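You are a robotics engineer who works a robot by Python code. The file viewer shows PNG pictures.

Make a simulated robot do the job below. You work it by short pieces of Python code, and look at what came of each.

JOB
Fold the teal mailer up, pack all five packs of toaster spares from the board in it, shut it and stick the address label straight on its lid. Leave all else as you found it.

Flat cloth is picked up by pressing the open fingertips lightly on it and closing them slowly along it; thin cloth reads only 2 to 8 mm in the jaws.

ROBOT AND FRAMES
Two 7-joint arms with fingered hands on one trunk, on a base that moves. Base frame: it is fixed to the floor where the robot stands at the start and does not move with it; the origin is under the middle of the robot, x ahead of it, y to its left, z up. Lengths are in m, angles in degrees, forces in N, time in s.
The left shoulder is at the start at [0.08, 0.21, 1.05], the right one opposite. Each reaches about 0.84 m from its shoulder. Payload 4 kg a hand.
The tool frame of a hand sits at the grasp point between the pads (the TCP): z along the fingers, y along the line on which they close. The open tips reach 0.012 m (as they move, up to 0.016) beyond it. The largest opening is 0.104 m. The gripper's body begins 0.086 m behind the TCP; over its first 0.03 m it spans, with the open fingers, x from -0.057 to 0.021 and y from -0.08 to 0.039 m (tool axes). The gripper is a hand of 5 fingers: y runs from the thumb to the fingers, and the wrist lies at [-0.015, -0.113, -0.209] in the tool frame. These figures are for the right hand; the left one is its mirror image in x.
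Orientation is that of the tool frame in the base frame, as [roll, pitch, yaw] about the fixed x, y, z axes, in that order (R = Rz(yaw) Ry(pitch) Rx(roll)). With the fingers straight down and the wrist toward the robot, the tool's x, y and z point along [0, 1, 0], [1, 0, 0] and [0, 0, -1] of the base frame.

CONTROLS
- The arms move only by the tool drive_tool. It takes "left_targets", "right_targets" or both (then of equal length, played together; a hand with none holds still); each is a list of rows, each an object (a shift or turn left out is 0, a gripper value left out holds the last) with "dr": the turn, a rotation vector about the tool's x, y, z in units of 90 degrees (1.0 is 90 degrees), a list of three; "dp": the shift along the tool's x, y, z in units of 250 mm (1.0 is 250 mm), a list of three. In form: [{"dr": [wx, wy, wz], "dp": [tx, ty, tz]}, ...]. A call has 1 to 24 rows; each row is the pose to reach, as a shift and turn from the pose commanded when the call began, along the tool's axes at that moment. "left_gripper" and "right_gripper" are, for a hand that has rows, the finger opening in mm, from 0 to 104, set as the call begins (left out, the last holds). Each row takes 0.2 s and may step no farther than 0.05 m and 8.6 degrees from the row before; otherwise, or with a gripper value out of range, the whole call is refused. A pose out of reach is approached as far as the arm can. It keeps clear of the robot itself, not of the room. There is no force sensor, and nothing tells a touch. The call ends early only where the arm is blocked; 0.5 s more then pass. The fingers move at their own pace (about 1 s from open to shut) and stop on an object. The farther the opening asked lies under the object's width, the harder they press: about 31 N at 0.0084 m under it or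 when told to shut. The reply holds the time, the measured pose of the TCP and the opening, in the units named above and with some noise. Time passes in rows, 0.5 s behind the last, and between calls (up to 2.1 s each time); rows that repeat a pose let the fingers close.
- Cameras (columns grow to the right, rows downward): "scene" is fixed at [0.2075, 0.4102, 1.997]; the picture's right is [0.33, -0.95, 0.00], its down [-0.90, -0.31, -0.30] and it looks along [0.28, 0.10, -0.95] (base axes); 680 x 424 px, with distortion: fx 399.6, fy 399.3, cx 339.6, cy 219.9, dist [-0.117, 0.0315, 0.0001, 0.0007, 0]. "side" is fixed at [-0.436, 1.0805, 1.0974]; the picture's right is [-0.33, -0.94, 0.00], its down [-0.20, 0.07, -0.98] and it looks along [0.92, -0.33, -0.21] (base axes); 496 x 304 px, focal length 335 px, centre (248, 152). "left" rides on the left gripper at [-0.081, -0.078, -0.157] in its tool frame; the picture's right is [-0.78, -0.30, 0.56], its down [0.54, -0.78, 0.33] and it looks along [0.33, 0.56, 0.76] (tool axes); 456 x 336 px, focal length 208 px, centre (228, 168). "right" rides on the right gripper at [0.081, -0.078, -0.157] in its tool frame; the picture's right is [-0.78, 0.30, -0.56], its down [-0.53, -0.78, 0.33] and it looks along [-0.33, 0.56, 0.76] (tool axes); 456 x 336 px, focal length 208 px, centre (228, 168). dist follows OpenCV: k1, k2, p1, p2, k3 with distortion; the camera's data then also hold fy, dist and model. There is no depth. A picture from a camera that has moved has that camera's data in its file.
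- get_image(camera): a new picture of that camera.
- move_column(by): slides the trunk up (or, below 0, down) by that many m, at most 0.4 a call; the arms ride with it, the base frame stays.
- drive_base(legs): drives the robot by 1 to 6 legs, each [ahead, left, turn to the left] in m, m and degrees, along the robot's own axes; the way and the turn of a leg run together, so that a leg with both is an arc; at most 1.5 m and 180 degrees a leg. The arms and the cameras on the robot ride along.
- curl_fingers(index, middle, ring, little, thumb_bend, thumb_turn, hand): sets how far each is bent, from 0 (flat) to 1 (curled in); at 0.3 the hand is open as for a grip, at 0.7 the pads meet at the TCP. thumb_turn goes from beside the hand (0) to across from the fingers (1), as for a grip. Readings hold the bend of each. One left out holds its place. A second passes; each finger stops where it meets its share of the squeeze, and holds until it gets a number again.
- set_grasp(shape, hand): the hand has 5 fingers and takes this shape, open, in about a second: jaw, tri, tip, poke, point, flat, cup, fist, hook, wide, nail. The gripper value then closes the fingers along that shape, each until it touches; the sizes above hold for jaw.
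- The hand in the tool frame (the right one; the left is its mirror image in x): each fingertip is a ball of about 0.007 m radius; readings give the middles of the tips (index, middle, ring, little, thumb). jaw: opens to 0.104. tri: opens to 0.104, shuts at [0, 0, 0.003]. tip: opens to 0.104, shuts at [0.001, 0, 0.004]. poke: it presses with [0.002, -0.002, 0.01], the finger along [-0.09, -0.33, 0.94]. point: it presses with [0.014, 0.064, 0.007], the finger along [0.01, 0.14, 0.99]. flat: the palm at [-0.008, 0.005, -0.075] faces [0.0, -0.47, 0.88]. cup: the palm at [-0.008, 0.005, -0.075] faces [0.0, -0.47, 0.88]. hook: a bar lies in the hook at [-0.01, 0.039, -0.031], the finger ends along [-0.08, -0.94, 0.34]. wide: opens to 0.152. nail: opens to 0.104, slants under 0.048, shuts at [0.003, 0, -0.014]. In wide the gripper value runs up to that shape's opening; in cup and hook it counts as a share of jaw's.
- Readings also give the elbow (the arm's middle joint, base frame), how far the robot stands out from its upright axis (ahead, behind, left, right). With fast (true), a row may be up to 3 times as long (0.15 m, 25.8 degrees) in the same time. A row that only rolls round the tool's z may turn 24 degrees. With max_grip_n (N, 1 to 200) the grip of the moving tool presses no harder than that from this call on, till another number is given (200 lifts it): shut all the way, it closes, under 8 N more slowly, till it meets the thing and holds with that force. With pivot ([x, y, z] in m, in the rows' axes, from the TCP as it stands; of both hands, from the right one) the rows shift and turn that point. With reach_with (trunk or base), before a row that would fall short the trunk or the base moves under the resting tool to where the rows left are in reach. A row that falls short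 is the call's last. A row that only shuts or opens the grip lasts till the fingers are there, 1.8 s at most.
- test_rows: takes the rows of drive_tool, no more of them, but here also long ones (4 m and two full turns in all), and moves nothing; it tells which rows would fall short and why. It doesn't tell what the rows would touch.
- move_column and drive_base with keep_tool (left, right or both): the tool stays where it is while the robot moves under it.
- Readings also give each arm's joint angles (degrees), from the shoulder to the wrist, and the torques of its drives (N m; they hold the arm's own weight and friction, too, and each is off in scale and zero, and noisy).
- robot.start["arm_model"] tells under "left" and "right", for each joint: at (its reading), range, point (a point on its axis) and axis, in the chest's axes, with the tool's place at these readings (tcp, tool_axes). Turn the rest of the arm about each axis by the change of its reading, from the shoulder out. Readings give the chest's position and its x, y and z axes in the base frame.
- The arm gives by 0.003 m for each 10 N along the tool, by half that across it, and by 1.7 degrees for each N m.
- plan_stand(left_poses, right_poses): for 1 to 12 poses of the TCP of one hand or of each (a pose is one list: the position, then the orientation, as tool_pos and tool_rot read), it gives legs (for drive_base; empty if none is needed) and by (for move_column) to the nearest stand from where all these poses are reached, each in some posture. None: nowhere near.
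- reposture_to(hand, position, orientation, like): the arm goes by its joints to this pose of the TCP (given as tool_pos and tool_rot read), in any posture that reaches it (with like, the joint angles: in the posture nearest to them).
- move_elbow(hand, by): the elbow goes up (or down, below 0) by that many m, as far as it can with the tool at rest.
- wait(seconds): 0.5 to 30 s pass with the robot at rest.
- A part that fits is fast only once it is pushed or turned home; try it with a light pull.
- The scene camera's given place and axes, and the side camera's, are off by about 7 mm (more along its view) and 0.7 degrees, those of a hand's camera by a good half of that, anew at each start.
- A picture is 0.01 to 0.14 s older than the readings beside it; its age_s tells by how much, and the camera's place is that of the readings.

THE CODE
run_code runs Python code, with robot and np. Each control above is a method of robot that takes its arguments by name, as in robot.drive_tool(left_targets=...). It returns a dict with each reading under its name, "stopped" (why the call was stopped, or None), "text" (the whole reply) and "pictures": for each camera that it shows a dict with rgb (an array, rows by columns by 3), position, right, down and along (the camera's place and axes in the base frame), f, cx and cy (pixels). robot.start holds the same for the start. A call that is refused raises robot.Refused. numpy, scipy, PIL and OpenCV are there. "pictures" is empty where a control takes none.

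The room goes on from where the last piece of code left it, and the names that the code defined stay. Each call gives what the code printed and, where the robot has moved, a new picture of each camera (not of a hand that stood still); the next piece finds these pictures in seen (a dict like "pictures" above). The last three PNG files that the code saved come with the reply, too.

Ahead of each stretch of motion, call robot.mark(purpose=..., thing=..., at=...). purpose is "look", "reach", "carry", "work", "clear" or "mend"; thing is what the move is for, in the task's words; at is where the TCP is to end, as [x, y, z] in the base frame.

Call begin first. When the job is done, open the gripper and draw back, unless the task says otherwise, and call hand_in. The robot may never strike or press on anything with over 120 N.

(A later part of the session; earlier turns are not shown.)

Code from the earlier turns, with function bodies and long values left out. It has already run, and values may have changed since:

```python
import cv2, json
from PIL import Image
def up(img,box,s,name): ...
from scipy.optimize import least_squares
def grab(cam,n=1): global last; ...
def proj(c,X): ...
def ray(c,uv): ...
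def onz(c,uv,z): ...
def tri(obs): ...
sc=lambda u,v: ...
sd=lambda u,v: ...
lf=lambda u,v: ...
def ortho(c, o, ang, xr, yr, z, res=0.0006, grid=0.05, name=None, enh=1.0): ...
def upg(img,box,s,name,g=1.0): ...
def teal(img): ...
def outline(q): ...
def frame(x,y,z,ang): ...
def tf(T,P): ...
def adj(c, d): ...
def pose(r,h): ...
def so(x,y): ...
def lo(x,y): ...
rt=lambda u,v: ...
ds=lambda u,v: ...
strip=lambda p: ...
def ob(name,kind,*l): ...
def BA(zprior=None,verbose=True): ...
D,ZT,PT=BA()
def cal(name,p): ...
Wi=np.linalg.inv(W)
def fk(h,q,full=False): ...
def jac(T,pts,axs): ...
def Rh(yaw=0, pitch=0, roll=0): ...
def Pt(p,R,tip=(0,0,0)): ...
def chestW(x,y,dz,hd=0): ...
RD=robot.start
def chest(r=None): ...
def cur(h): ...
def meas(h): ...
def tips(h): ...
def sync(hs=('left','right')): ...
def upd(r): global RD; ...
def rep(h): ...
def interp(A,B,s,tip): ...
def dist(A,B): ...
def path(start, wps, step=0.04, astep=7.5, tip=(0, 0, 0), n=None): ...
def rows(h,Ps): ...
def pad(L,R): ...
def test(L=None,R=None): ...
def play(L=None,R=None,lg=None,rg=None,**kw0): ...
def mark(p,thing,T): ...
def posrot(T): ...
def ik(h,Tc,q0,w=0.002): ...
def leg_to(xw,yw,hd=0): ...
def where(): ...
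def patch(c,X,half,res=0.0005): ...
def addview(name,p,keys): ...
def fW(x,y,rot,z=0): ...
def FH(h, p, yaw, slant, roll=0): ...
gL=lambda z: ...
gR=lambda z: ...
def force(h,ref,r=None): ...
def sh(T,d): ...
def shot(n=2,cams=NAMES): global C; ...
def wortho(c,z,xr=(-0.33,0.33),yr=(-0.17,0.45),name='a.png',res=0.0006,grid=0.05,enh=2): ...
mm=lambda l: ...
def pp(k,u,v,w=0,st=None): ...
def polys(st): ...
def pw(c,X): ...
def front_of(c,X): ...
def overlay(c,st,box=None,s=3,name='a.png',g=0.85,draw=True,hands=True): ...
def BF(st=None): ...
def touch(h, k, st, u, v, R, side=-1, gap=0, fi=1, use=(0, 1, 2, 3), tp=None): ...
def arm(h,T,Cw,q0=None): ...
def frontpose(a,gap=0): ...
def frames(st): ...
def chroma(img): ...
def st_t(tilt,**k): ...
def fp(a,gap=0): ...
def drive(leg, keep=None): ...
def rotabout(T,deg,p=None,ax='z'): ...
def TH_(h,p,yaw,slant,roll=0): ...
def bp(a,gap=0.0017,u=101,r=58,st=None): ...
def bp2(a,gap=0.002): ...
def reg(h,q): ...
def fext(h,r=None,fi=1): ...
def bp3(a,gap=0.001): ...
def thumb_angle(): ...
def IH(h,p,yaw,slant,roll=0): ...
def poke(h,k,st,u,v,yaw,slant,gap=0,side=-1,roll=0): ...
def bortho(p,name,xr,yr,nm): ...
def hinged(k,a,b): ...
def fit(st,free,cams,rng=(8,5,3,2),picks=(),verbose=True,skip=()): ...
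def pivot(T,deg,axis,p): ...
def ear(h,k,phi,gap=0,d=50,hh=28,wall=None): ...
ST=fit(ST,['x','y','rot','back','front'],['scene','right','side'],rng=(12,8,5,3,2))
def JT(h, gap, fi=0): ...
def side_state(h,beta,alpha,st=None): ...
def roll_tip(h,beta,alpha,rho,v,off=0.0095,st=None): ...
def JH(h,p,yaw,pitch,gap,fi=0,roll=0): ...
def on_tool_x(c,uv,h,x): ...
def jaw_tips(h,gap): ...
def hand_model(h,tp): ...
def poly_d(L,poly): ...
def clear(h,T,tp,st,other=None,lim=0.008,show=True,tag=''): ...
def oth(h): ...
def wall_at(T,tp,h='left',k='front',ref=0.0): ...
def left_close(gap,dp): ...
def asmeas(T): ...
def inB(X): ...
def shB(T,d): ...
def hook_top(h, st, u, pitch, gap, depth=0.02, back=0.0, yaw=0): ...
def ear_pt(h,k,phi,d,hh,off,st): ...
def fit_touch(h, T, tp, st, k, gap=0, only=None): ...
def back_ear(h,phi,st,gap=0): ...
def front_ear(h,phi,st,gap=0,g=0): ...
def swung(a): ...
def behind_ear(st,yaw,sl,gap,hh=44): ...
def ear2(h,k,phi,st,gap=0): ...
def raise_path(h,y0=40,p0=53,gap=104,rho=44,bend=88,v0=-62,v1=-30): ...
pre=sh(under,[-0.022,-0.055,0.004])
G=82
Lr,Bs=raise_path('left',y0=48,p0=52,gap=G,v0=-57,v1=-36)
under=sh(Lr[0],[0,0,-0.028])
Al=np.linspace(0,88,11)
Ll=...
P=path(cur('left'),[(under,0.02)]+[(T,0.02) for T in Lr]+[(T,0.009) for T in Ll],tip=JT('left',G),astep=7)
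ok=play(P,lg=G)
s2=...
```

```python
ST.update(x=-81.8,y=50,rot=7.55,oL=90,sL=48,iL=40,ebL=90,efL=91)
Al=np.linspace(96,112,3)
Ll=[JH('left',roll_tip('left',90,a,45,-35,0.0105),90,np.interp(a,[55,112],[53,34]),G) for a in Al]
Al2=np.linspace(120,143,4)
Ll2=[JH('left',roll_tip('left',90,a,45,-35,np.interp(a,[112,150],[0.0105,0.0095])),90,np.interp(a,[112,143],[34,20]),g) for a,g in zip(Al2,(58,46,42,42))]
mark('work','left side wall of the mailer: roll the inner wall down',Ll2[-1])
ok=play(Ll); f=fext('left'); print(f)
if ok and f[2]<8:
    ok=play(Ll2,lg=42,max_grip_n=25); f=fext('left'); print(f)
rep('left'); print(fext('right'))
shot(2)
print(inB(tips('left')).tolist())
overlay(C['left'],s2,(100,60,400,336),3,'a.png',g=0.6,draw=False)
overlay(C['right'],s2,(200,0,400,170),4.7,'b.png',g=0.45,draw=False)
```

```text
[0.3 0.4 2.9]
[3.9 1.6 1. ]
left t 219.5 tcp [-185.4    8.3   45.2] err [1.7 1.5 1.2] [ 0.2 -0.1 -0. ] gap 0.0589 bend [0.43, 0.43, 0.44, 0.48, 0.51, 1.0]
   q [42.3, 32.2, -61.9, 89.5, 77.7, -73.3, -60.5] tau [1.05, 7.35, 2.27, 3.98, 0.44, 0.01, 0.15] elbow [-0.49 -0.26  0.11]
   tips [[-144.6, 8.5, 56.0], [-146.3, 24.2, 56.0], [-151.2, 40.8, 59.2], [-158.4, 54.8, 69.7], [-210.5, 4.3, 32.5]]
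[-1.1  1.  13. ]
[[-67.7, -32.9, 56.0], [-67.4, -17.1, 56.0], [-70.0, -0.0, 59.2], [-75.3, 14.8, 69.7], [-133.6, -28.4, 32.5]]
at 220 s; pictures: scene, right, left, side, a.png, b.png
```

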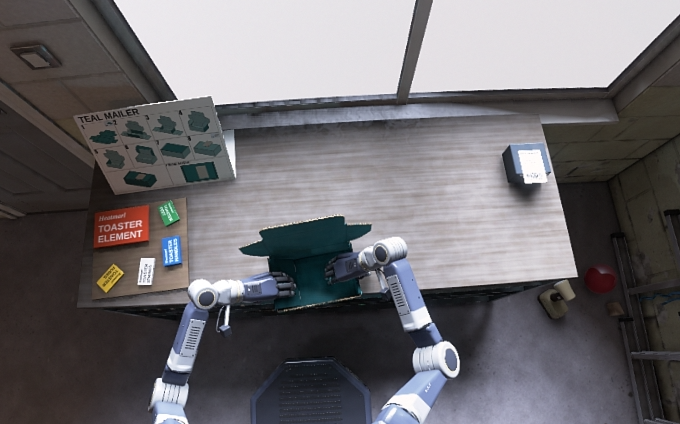

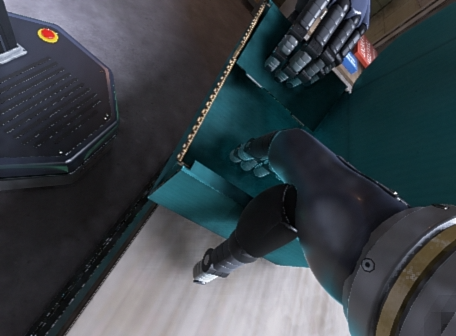

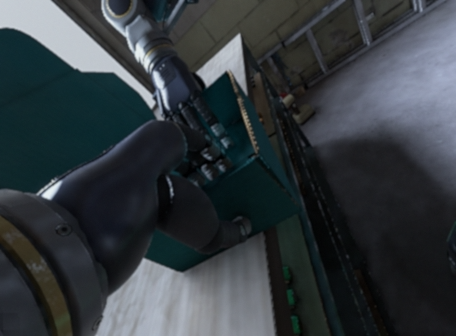

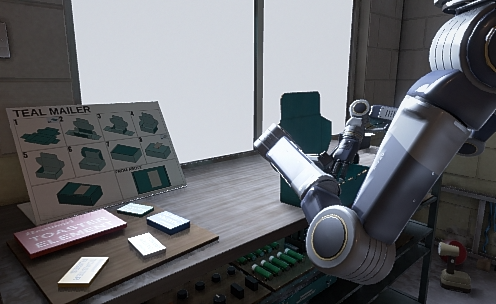

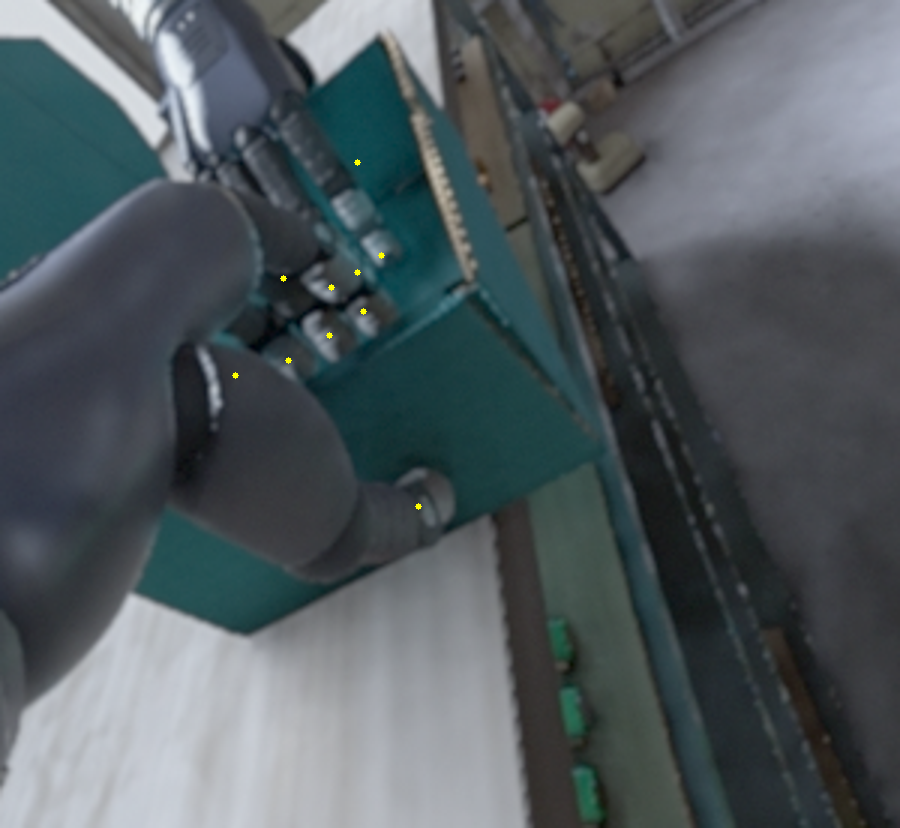

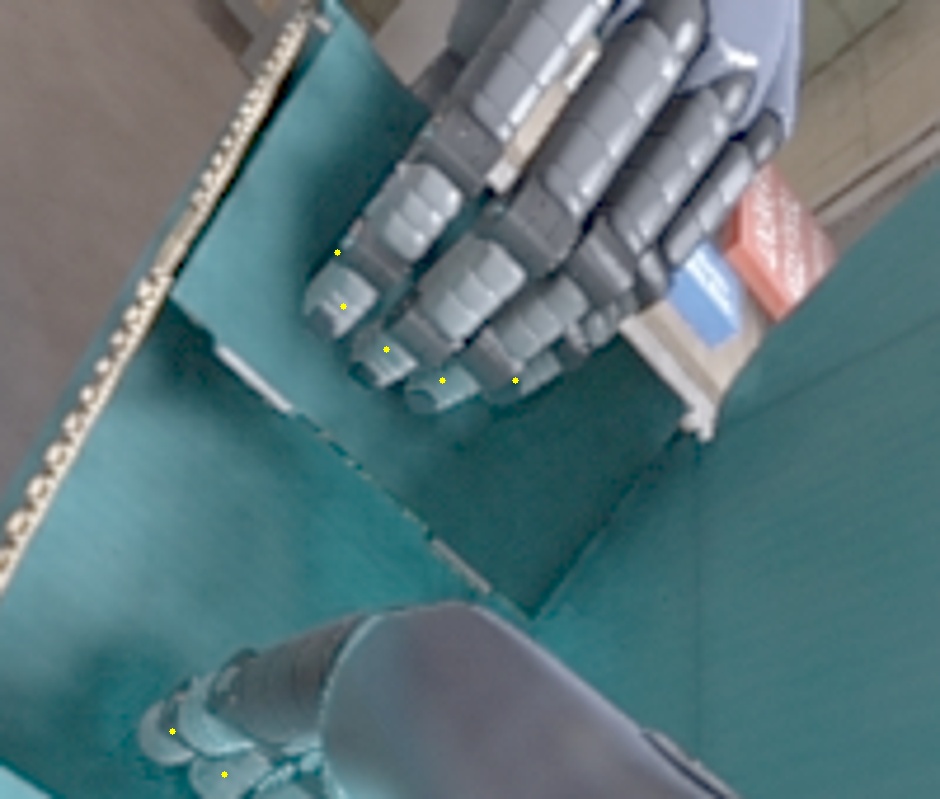

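```python
v0=inB(meas('left')[:3,3])[0,1]
Tf=Pt(tf(BF(),[-0.1225,v0/1000,0.031])[0],Rh(ST['rot']-90,2,0))
Ll=path(cur('left'),[Tf],n=4)
mark('work','left side wall of the mailer: press its tabs home',Tf)
ok=play(Ll,lg=0,max_grip_n=30)
print(RD['left_finger_gap'],inB(tips('left')).tolist(),fext('left'))
upd(robot.curl_fingers(index=0.78,middle=0.76,ring=0.7,thumb_bend=0.7,hand='left'))
rep('left'); print(fext('left'),fext('right')); print(inB(tips('left')).tolist())
shot(3)
s2=fit({**side_state('left',90,180),'ebL':90,'efL':90},['x','y','rot','front','back','lid'],['scene','side','right','left'],rng=(6,4,3,2),skip=('ebR','efR','ebL','efL'))
overlay(C['left'],s2,(100,60,400,336),3,'a.png',g=0.6,draw=False)
overlay(C['right'],s2,(200,0,400,170),4.7,'b.png',g=0.45,draw=False)
overlay(C['scene'],s2,(230,200,400,330),5.3,'c.png',g=0.6)
```

```text
0.0407 [[-89.5, -31.7, 30.5], [-88.5, -14.5, 30.6], [-82.8, 1.1, 35.3], [-90.9, 18.1, 47.0], [-137.0, -26.7, 31.8]] [ 3.4  0.3 -0.2]
left t 222.8 tcp [-195.8    8.5   34.2] err [3.8 2.2 3.2] [ 0.2 -0.2 -0.5] gap 0.0163 bend [0.63, 0.63, 0.61, 0.58, 0.71, 1.0]
   q [35.3, 41.2, -65.4, 90.2, 66.5, -78.2, -45.9] tau [1.51, 9.21, 2.79, 2.24, 0.13, -0.46, 0.24] elbow [-0.5  -0.21  0.14]
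   tips [[-176.8, 2.7, 32.3], [-179.6, 23.0, 33.7], [-182.7, 39.5, 31.3], [-176.3, 53.6, 47.5], [-207.3, 6.8, 28.6]]
[5.9 1.8 0.6] [-1.5  0.4 13.3]
[[-100.4, -34.4, 32.3], [-100.5, -13.9, 33.7], [-101.4, 2.8, 31.3], [-93.2, 16.0, 47.5], [-130.1, -26.3, 28.6]]
fit 455 med 0.58 {'x': (-82.7, 0.2), 'y': (50.0, 0.1), 'rot': (7.5, 0.0), 'front': (87.1, 0.2), 'back': (82.6, 0.3), 'lid': (5.4, 0.4)}
at 229 s; pictures: scene, right, left, side, a.png, b.png, c.png
```

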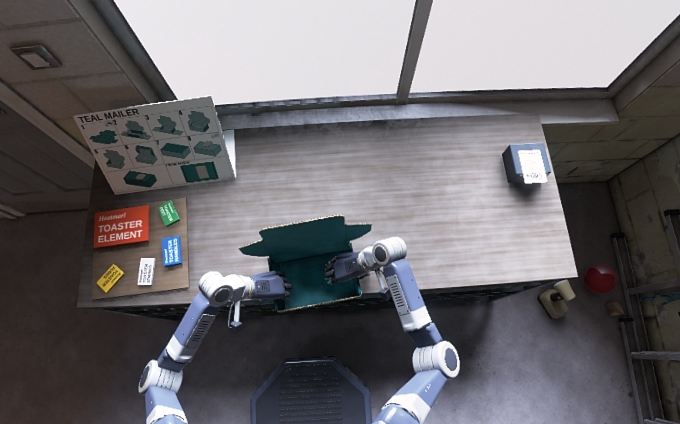

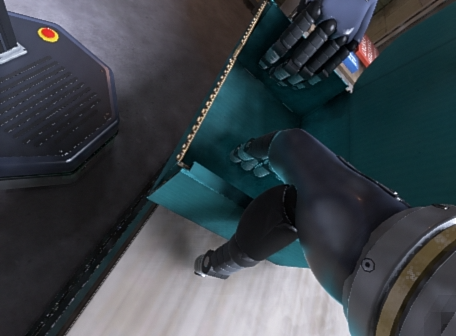

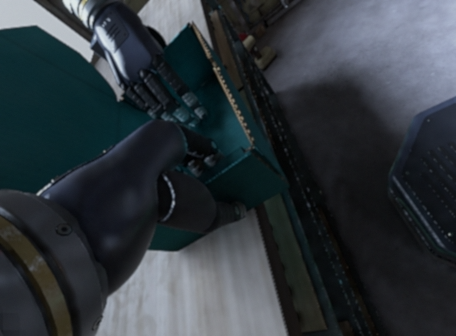

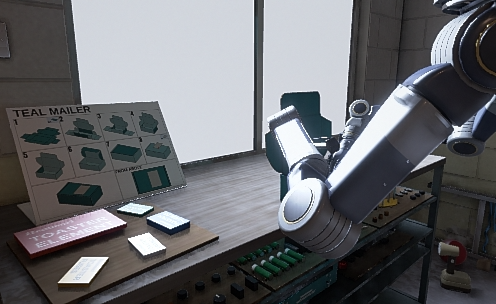

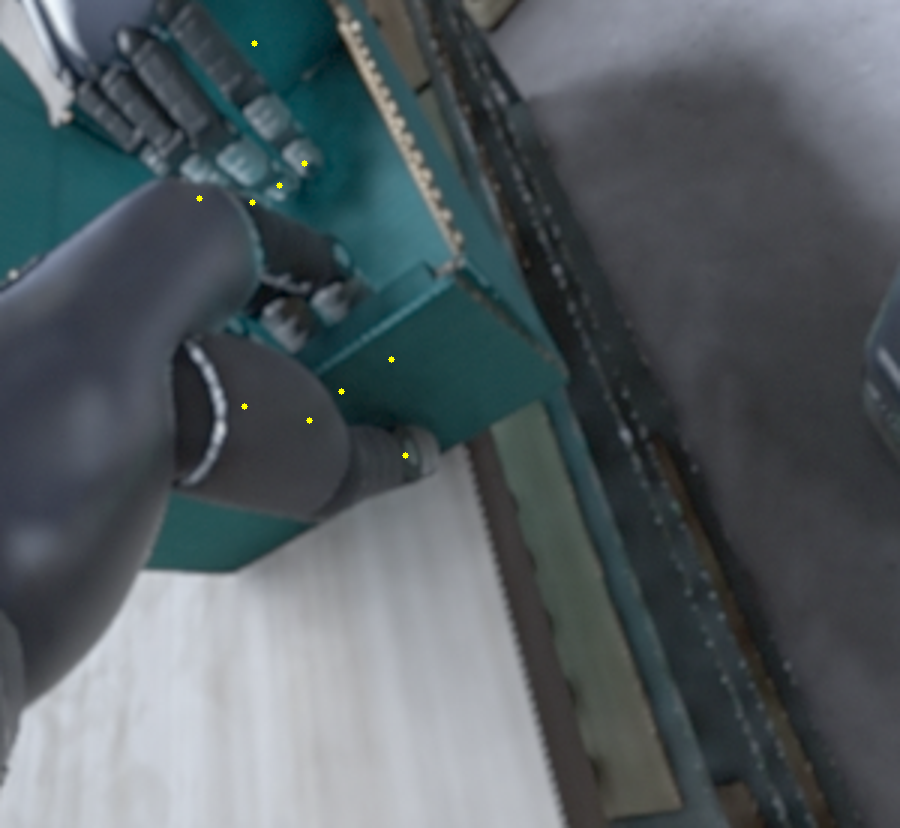

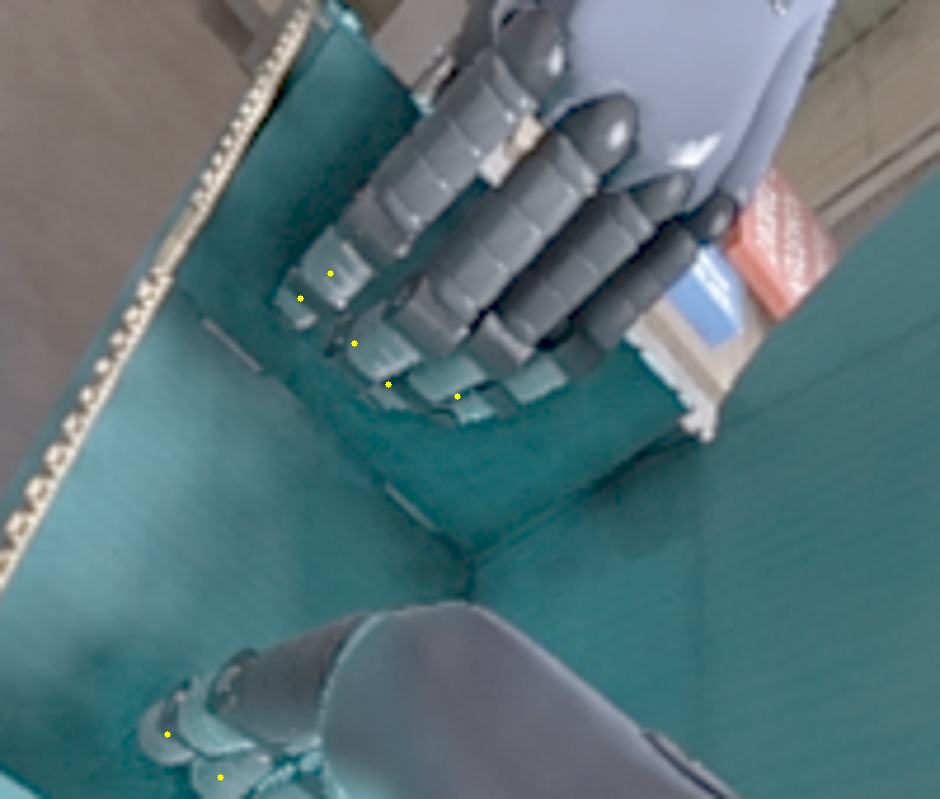

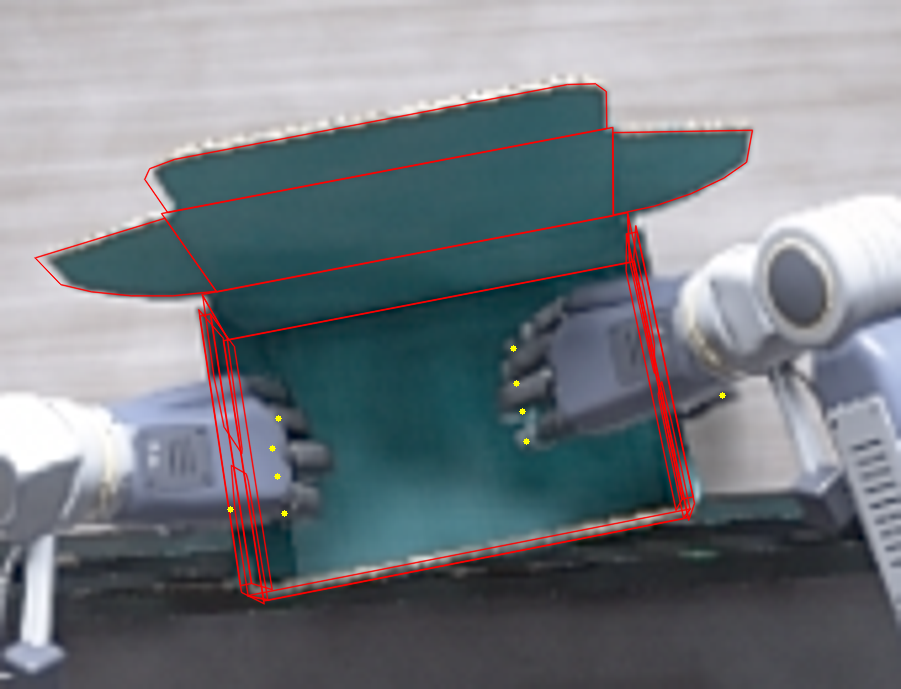

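```python
upd(robot.curl_fingers(index=0.85,middle=0.85,ring=0.76,thumb_bend=0.78,hand='left'))
rep('left'); print(fext('left'),fext('right')); print(inB(tips('left')).tolist())
shot(3,['right','left'])
overlay(C['left'],s2,(100,60,400,336),3,'a.png',g=0.6,draw=False)
overlay(C['right'],s2,(200,0,400,170),4.7,'b.png',g=0.45,draw=False)
```

```text
left t 231.5 tcp [-198.2    7.2   31.1] err [1.4 0.8 0.1] [ 0.2  0.1 -0.4] gap 0.005 bend [0.71, 0.7, 0.68, 0.58, 0.68, 1.0]
   q [35.4, 41.1, -65.6, 90.2, 66.2, -78.3, -45.9] tau [0.67, 9.46, 3.49, 4.48, 0.86, 0.41, 0.36] elbow [-0.49 -0.22  0.14]
   tips [[-186.7, 2.3, 31.2], [-188.8, 19.3, 32.6], [-191.9, 35.6, 31.5], [-178.8, 52.3, 44.3], [-206.4, 5.3, 27.5]]
[ 3.1  1.6 -4.1] [-0.3  0.3 12.4]
[[-110.3, -33.5, 31.2], [-110.1, -16.3, 32.6], [-111.0, 0.2, 31.5], [-95.8, 15.0, 44.3], [-129.4, -28.0, 27.5]]
at 235 s; pictures: scene, left, side, a.png, b.png
```

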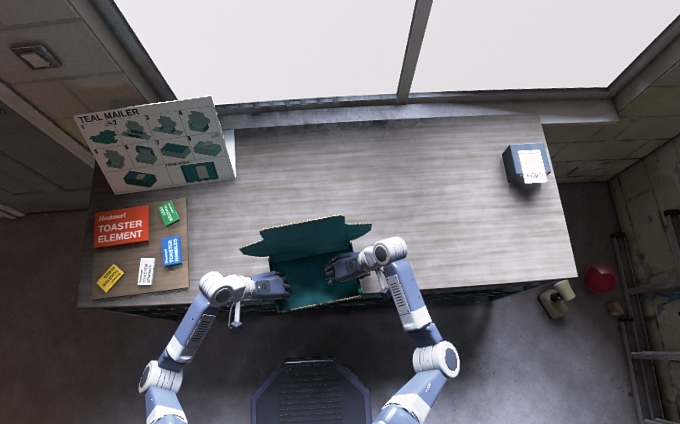

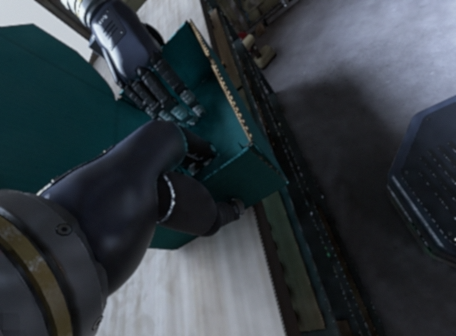

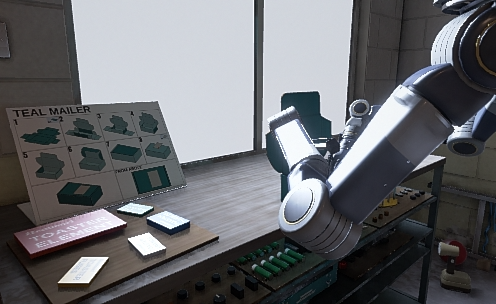

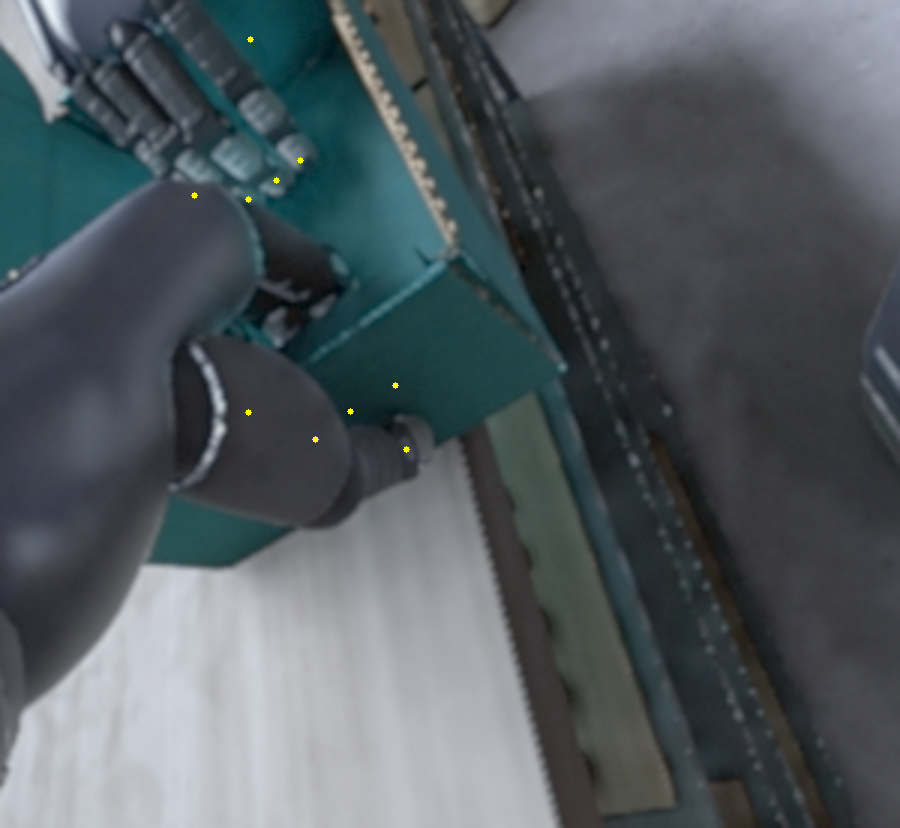

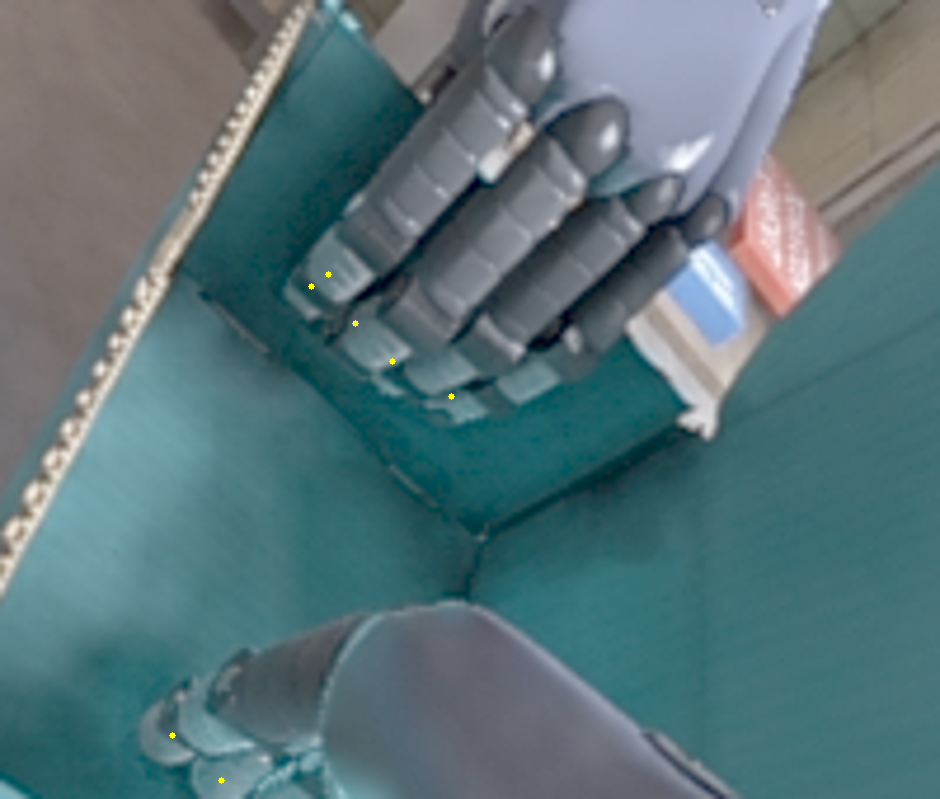

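```python
ST.update(s2); ST.update(oL=90,sL=90,iL=90,oR=90,sR=90,iR=90,ebL=90,efL=90,ebR=90,efR=90)
shot(8,['scene','side'])
CS=dict(C)
def gridded(c,box,s,name,g=0.9,step=10):
    a=np.array(upg(c['rgb'],box,s,None,g)).copy()
    for x in range(int(np.ceil(box[0]/step))*step,box[2],step):
        X=int((x-box[0])*s); cv2.line(a,(X,0),(X,6),(255,255,0),1); cv2.putText(a,str(x),(X+2,16),0,0.35,(255,255,0),1)
    for y in range(int(np.ceil(box[1]/step))*step,box[3],step):
        Y=int((y-box[1])*s); cv2.line(a,(0,Y),(6,Y),(255,255,0),1); cv2.putText(a,str(y),(8,Y+4),0,0.35,(255,255,0),1)
    Image.fromarray(a).save(name)
gridded(C['scene'],(85,190,195,305),8,'a.png')
gridded(C['side'],(0,195,200,295),5,'b.png')
wortho(C['scene'],0.02,(-0.86,-0.44),(-0.02,0.40),'c.png',res=0.0005)
```

```text
at 243 s; pictures: a.png, b.png, c.png
```

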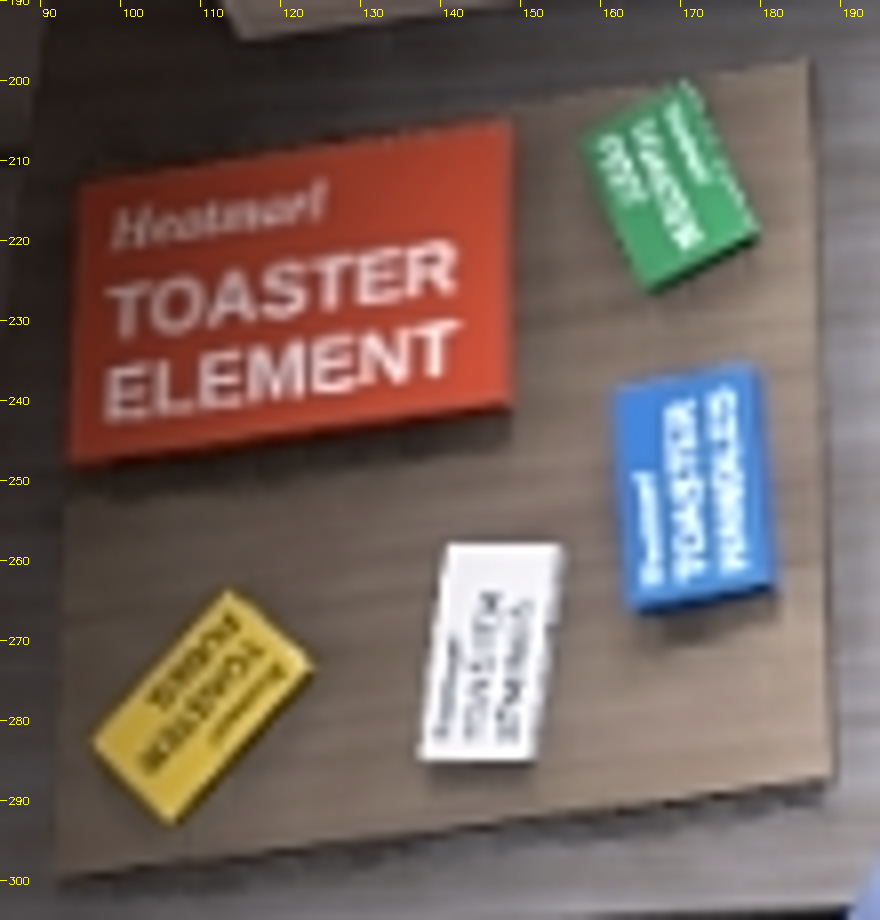

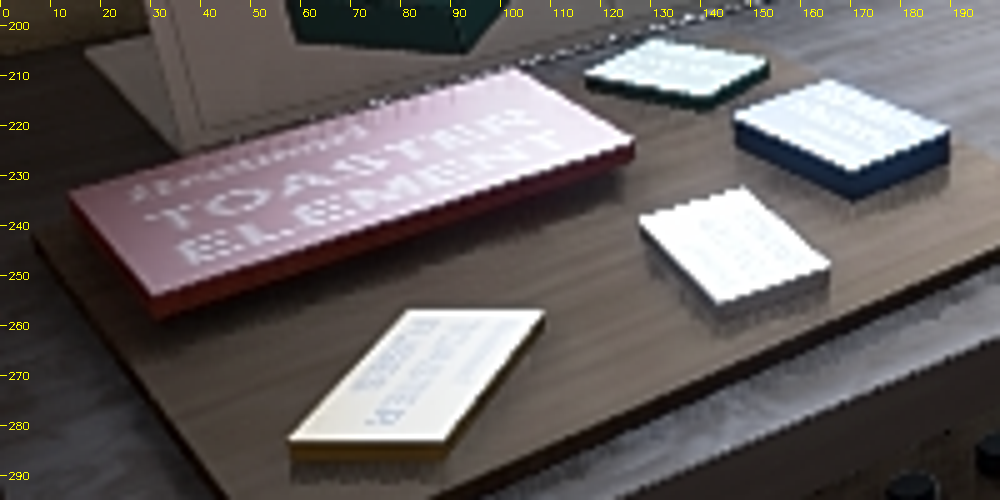

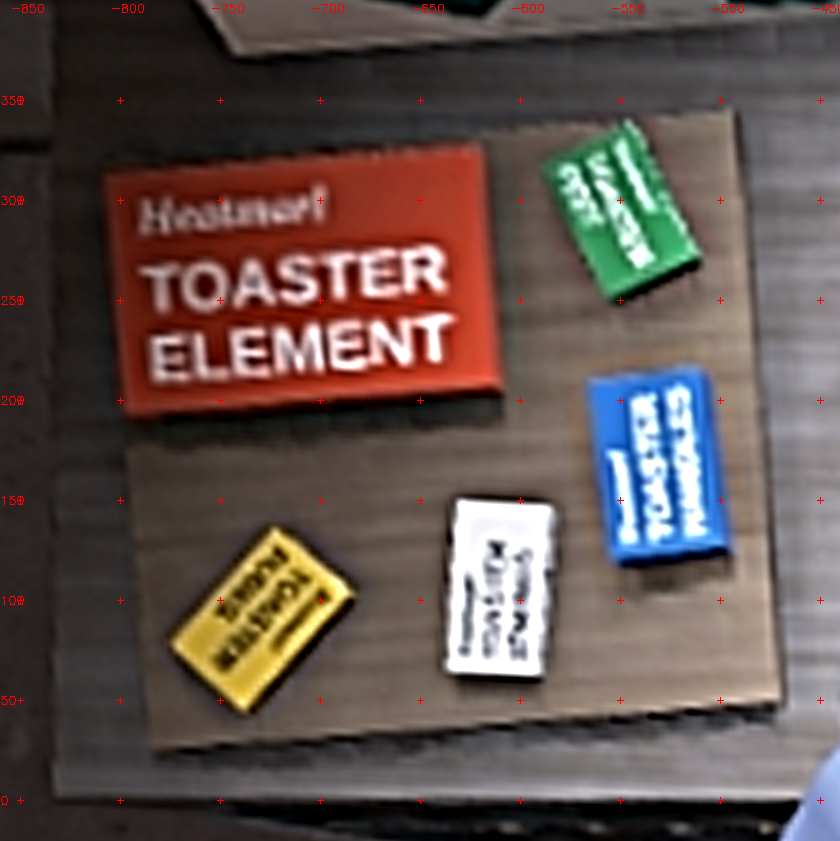

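```python
sc=lambda p:np.array(p)/8+[85,190]; sd=lambda p:np.array(p)/5+[0,195]
PK0={'red':([(70,460),(512,402),(512,122),(80,186)],[(155,295),(634,138),(515,68),(70,192)],{0:(160,319),1:(634,160)}),
'green':([(646,285),(759,230),(690,80),(583,128)],[(712,95),(769,63),(655,39),(585,74)],{0:(712,109)}),
'blue':([(628,606),(774,582),(756,364),(615,385)],[(850,168),(949,130),(832,79),(735,116)],{0:(852,200)}),
'white':([(419,758),(533,758),(561,545),(448,545)],[(720,304),(830,265),(743,187),(640,218)],{0:(722,321)}),
'yellow':([(92,742),(172,820),(314,664),(230,590)],[(290,440),(445,440),(544,311),(408,310)],{0:(290,460),1:(445,460)})}
def pcorn(p,z=None):
    F=fW(p[0]/1000,p[1]/1000,p[2],(p[5] if z is None else z)/1000); return tf(F,np.array([[-1,-1,0],[1,-1,0],[1,1,0],[-1,1,0]])*[p[3]/2000,p[4]/2000,0])
PK={}
for k,(a,b,bt) in PK0.items():
    X=tf(Wi,onz(CS['scene'],sc(a),ZT+0.022)); e=X[1]-X[0]
    p0=np.r_[X.mean(0)[:2]*1000,np.degrees(np.arctan2(e[1],e[0])),np.linalg.norm(e)*1000,np.linalg.norm(X[2]-X[1])*1000,22,8]
    def f(p):
        r=[(pw(CS['scene'],pcorn(p))-sc(a)).ravel(),(pw(CS['side'],pcorn(p))-sd(b)).ravel()]
        for i,q in bt.items(): r.append(pw(CS['side'],pcorn(p,p[6])[i])[0]-sd(q))
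        return np.concatenate(r)
    o=least_squares(f,p0); PK[k]=o.x; print(k,np.round(o.x,1),'thick',round(o.x[5]-o.x[6],1),'rms',np.round(np.sqrt(np.mean(o.fun**2)),2), np.round(o.fun[:8].reshape(4,2).mean(0),1),np.round(o.fun[8:16].reshape(4,2).mean(0),1))
print('board',np.round(tf(Wi,onz(CS['scene'],sc([(809,60),(833,775),(55,876)]),ZT+0.008))*1000))
gridded(C['side'],(0,85,200,235),4.6,'b.png')
gridded(C['scene'],(60,85,260,215),4.6,'a.png')
```

```text
red [-709.6  261.1    4.6  186.2  118.8   23.6   14.3] thick 9.3 rms 0.63 [-0.9 -0.6] [0.4 0.4]
green [-551.9  298.8   25.5   48.3   76.5   15.2    8.4] thick 6.8 rms 0.33 [-0.1 -0.1] [0.1 0. ]
blue [-531.9  169.8    7.    56.1   89.1   21.4    7.8] thick 13.6 rms 0.43 [-0.4 -0.3] [0.3 0.2]
white [-614.9  108.7   -3.5   45.2   85.3   14.4    7. ] thick 7.4 rms 0.39 [-0.4 -0.4] [0.3 0.2]
yellow [-736.    94.1  -42.1   50.3   80.5   13.1    6.4] thick 6.7 rms 0.44 [-0.7 -0.5] [0.2 0.3]
board [[-498.  350.    8.]
 [-474.   52.    8.]
 [-793.   27.    8.]]
at 243 s; pictures: b.png, a.png
```

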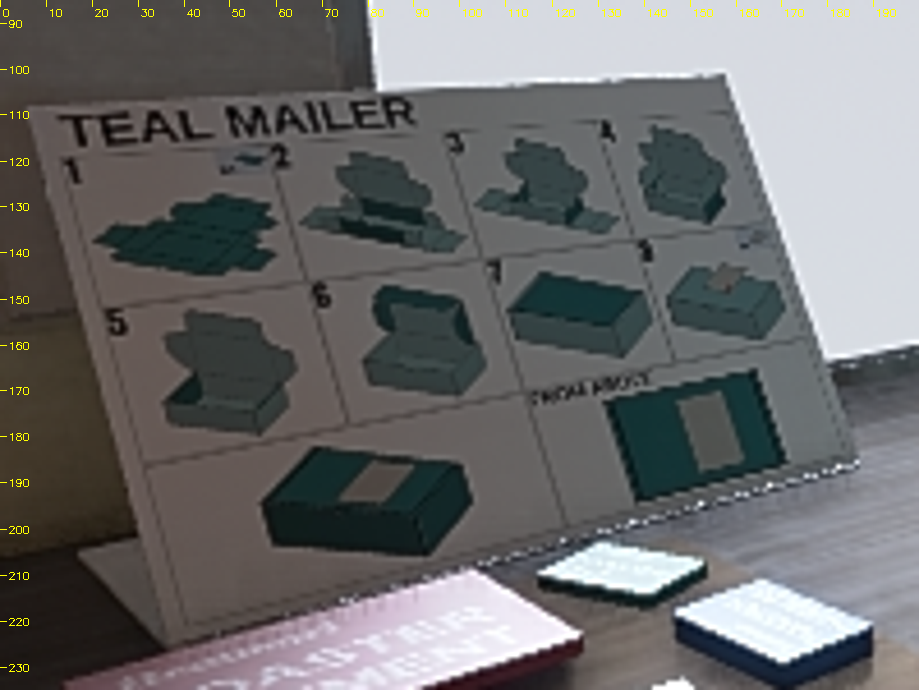

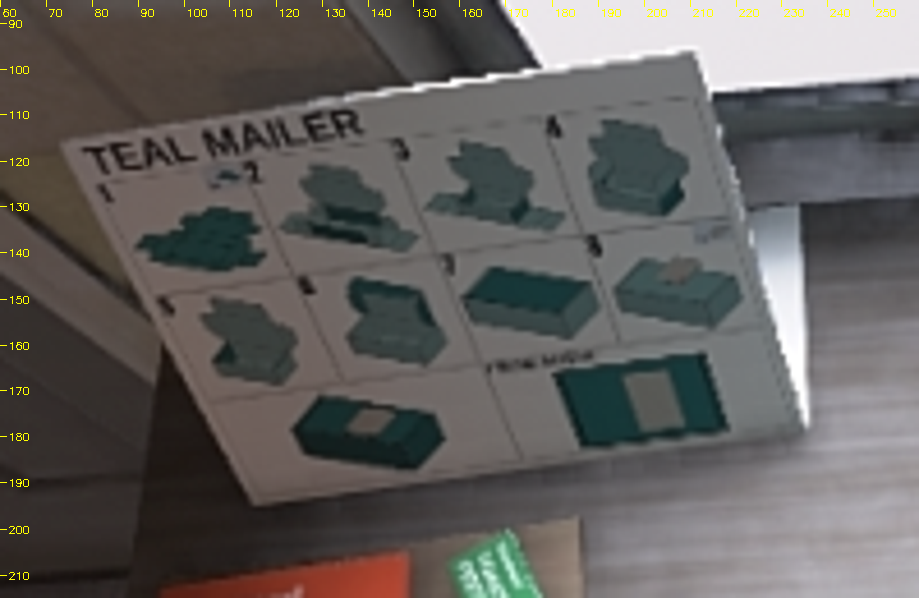

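```python
Cw=chestW(-0.28,-0.395,0.083,0); q=[35,60,-75,70,60,-70,10]
for k,p in PK.items():
    T=Pt([p[0]/1000,p[1]/1000,0.022],Rh(p[2],1,0)); print(k,end=' '); arm('left',T,Cw,q)
for u in(-52,0,62):
    for z in(0.03,0.13): arm('left',Pt([-0.262+u/1000,0.135,z],Rh(0,0,0)),Cw,q)
BT=fW(-0.262,0.135,0); rel=np.linalg.inv(BF())@cur('left'); Lt=BT@rel
Lp=[cur('left')]*4+path(cur('left'),[(sh(interp(cur('left'),Lt,0.12,(0,0,0)),[0,0,0.003]),0.015),(sh(interp(cur('left'),Lt,0.88,(0,0,0)),[0,0,0.003]),0.028),(Lt,0.015)])
r1=sh(cur('right'),[0.003,0,0.035]); r2=sh(cur('right'),[0.012,-0.005,0.10]); PARK=Pt([0.13,0.03,0.16],Rh(40,10,0))
Rp=path(cur('right'),[(r1,0.02),(r2,0.035),PARK])
print(len(Lp),len(Rp)); test(Lp,Rp)
for T in Rp[:6]: clear('right',T,np.array(RD['right_fingertips']),ST,lim=0.012)
```

```text
red left [ 48.  61. -61.  47.  52. -51.  -4.] 0.0 elbow [-0.69 -0.16  0.22] wrist [-0.72  0.14  0.23]
green left [ 26.  60. -63.  51.  23. -63.  50.] 0.0 elbow [-0.62 -0.1   0.22] wrist [-0.52  0.19  0.23]
blue left [ 49.  38. -64.  89.  19. -71.  27.] 0.0 elbow [-0.64 -0.21  0.13] wrist [-0.53  0.05  0.23]
white left [ 65.  27. -52.  96.  30. -74. -11.] 0.0 elbow [-0.61 -0.28  0.1 ] wrist [-0.64 -0.01  0.23]
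yellow left [ 73.  56. -63.  61.  82. -77. -67.] 0.0 elbow [-0.73 -0.26  0.2 ] wrist [-0.83  0.02  0.23]
left [ 19.  43. -68.  90.  11. -82.  53.] 0.0 elbow [-0.57 -0.13  0.15] wrist [-0.33  0.02  0.24]
left [ 22.  76. -85.  95.  42. -84.  71.] 0.0 elbow [-0.62 -0.06  0.3 ] wrist [-0.33  0.02  0.34]
left [  9.  48. -68.  83.  13. -83.  60.] 0.0 elbow [-0.54 -0.1   0.17] wrist [-0.28  0.02  0.24]
left [ 12.  77. -84.  89.  42. -86.  75.] 0.0 elbow [-0.57 -0.04  0.31] wrist [-0.28  0.02  0.34]
left [ -3.  54. -68.  74.  15. -82.  68.] 0.0 elbow [-0.49 -0.08  0.19] wrist [-0.22  0.02  0.24]
left [  0.  77. -82.  79.  40. -87.  77.] 0.0 elbow [-0.51 -0.03  0.31] wrist [-0.22  0.02  0.34]
14 12
every row is in reach
left fingertips at the last pose, as now bent (base frame): [[0.3, 0.846, 0.791], [0.316, 0.853, 0.792], [0.331, 0.861, 0.791], [0.35, 0.853, 0.804], [0.297, 0.866, 0.787]]
right fingertips at the last pose, as now bent (base frame): [[0.45, 0.414, 0.926], [0.465, 0.407, 0.925], [0.48, 0.399, 0.927], [0.491, 0.387, 0.947], [0.402, 0.306, 0.907]]
 base:12(m3)
at 243 s; pictures: scene, right, side
```

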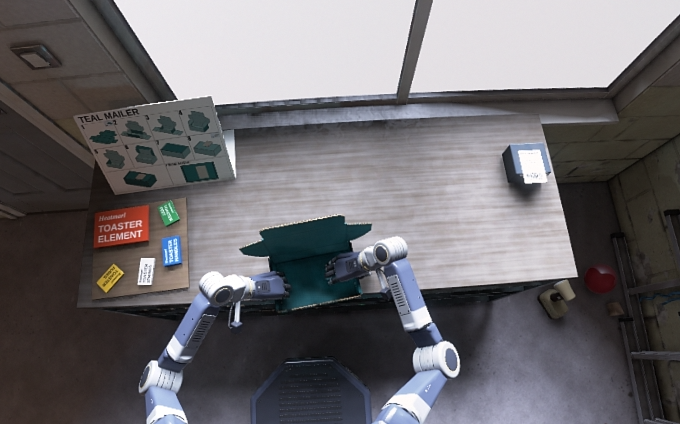

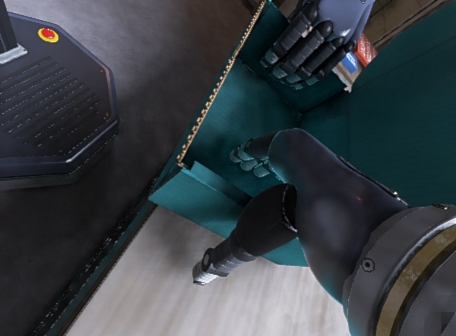

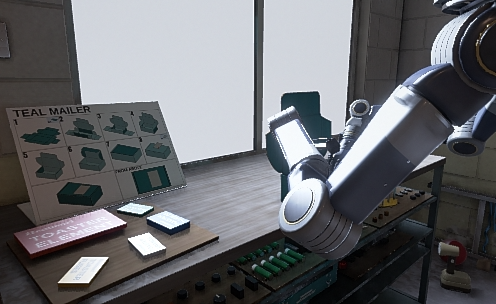

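```python
PARK=Pt([0.17,0.02,0.15],Rh(45,10,0))
Rp=path(cur('right'),[(r1,0.02),(r2,0.035),PARK])
mark('carry','folded mailer: slide it onto the table beside the board',Lt)
ok=play(Lp,Rp,lg=3)
rep('left'); print(fext('left'))
shot(2)
s2=fit({**ST,'x':-262,'y':135,'rot':0},['x','y','rot','front','back','lid'],['scene','side','right','left'],rng=(14,10,8,6,4,3,2),skip=('ebR','efR','ebL','efL'))
overlay(C['left'],s2,(0,0,456,336),2,'a.png',g=0.6)
overlay(C['right'],s2,(0,0,456,336),2,'b.png',g=0.6)
overlay(C['scene'],s2,(160,170,360,320),4.5,'c.png',g=0.6)
```

```text
left t 246.5 tcp [-381.3  109.6   31.4] err [2.3 2.6 0.4] [ 0.   0.1 -0.3] gap 0.0137 bend [0.67, 0.67, 0.66, 0.65, 0.71, 1.0]
   q [37.9, 58.4, -56.0, 52.8, 83.9, -90.4, -85.0] tau [0.77, 13.85, 3.07, 3.81, 0.86, 0.06, 0.21] elbow [-0.53 -0.18  0.21]
   tips [[-365.2, 103.7, 29.7], [-367.5, 120.0, 30.1], [-368.0, 137.2, 31.7], [-366.1, 151.4, 43.4], [-385.3, 107.3, 30.2]]
[ 2.1  0.3 -3. ]
fit 489 med 0.51 {'x': (-257.7, 0.2), 'y': (149.6, 0.3), 'rot': (6.0, 0.1), 'front': (85.2, 0.3), 'back': (83.8, 0.5), 'lid': (3.8, 0.7)}
at 246 s; pictures: scene, right, left, side, a.png, b.png, c.png
```

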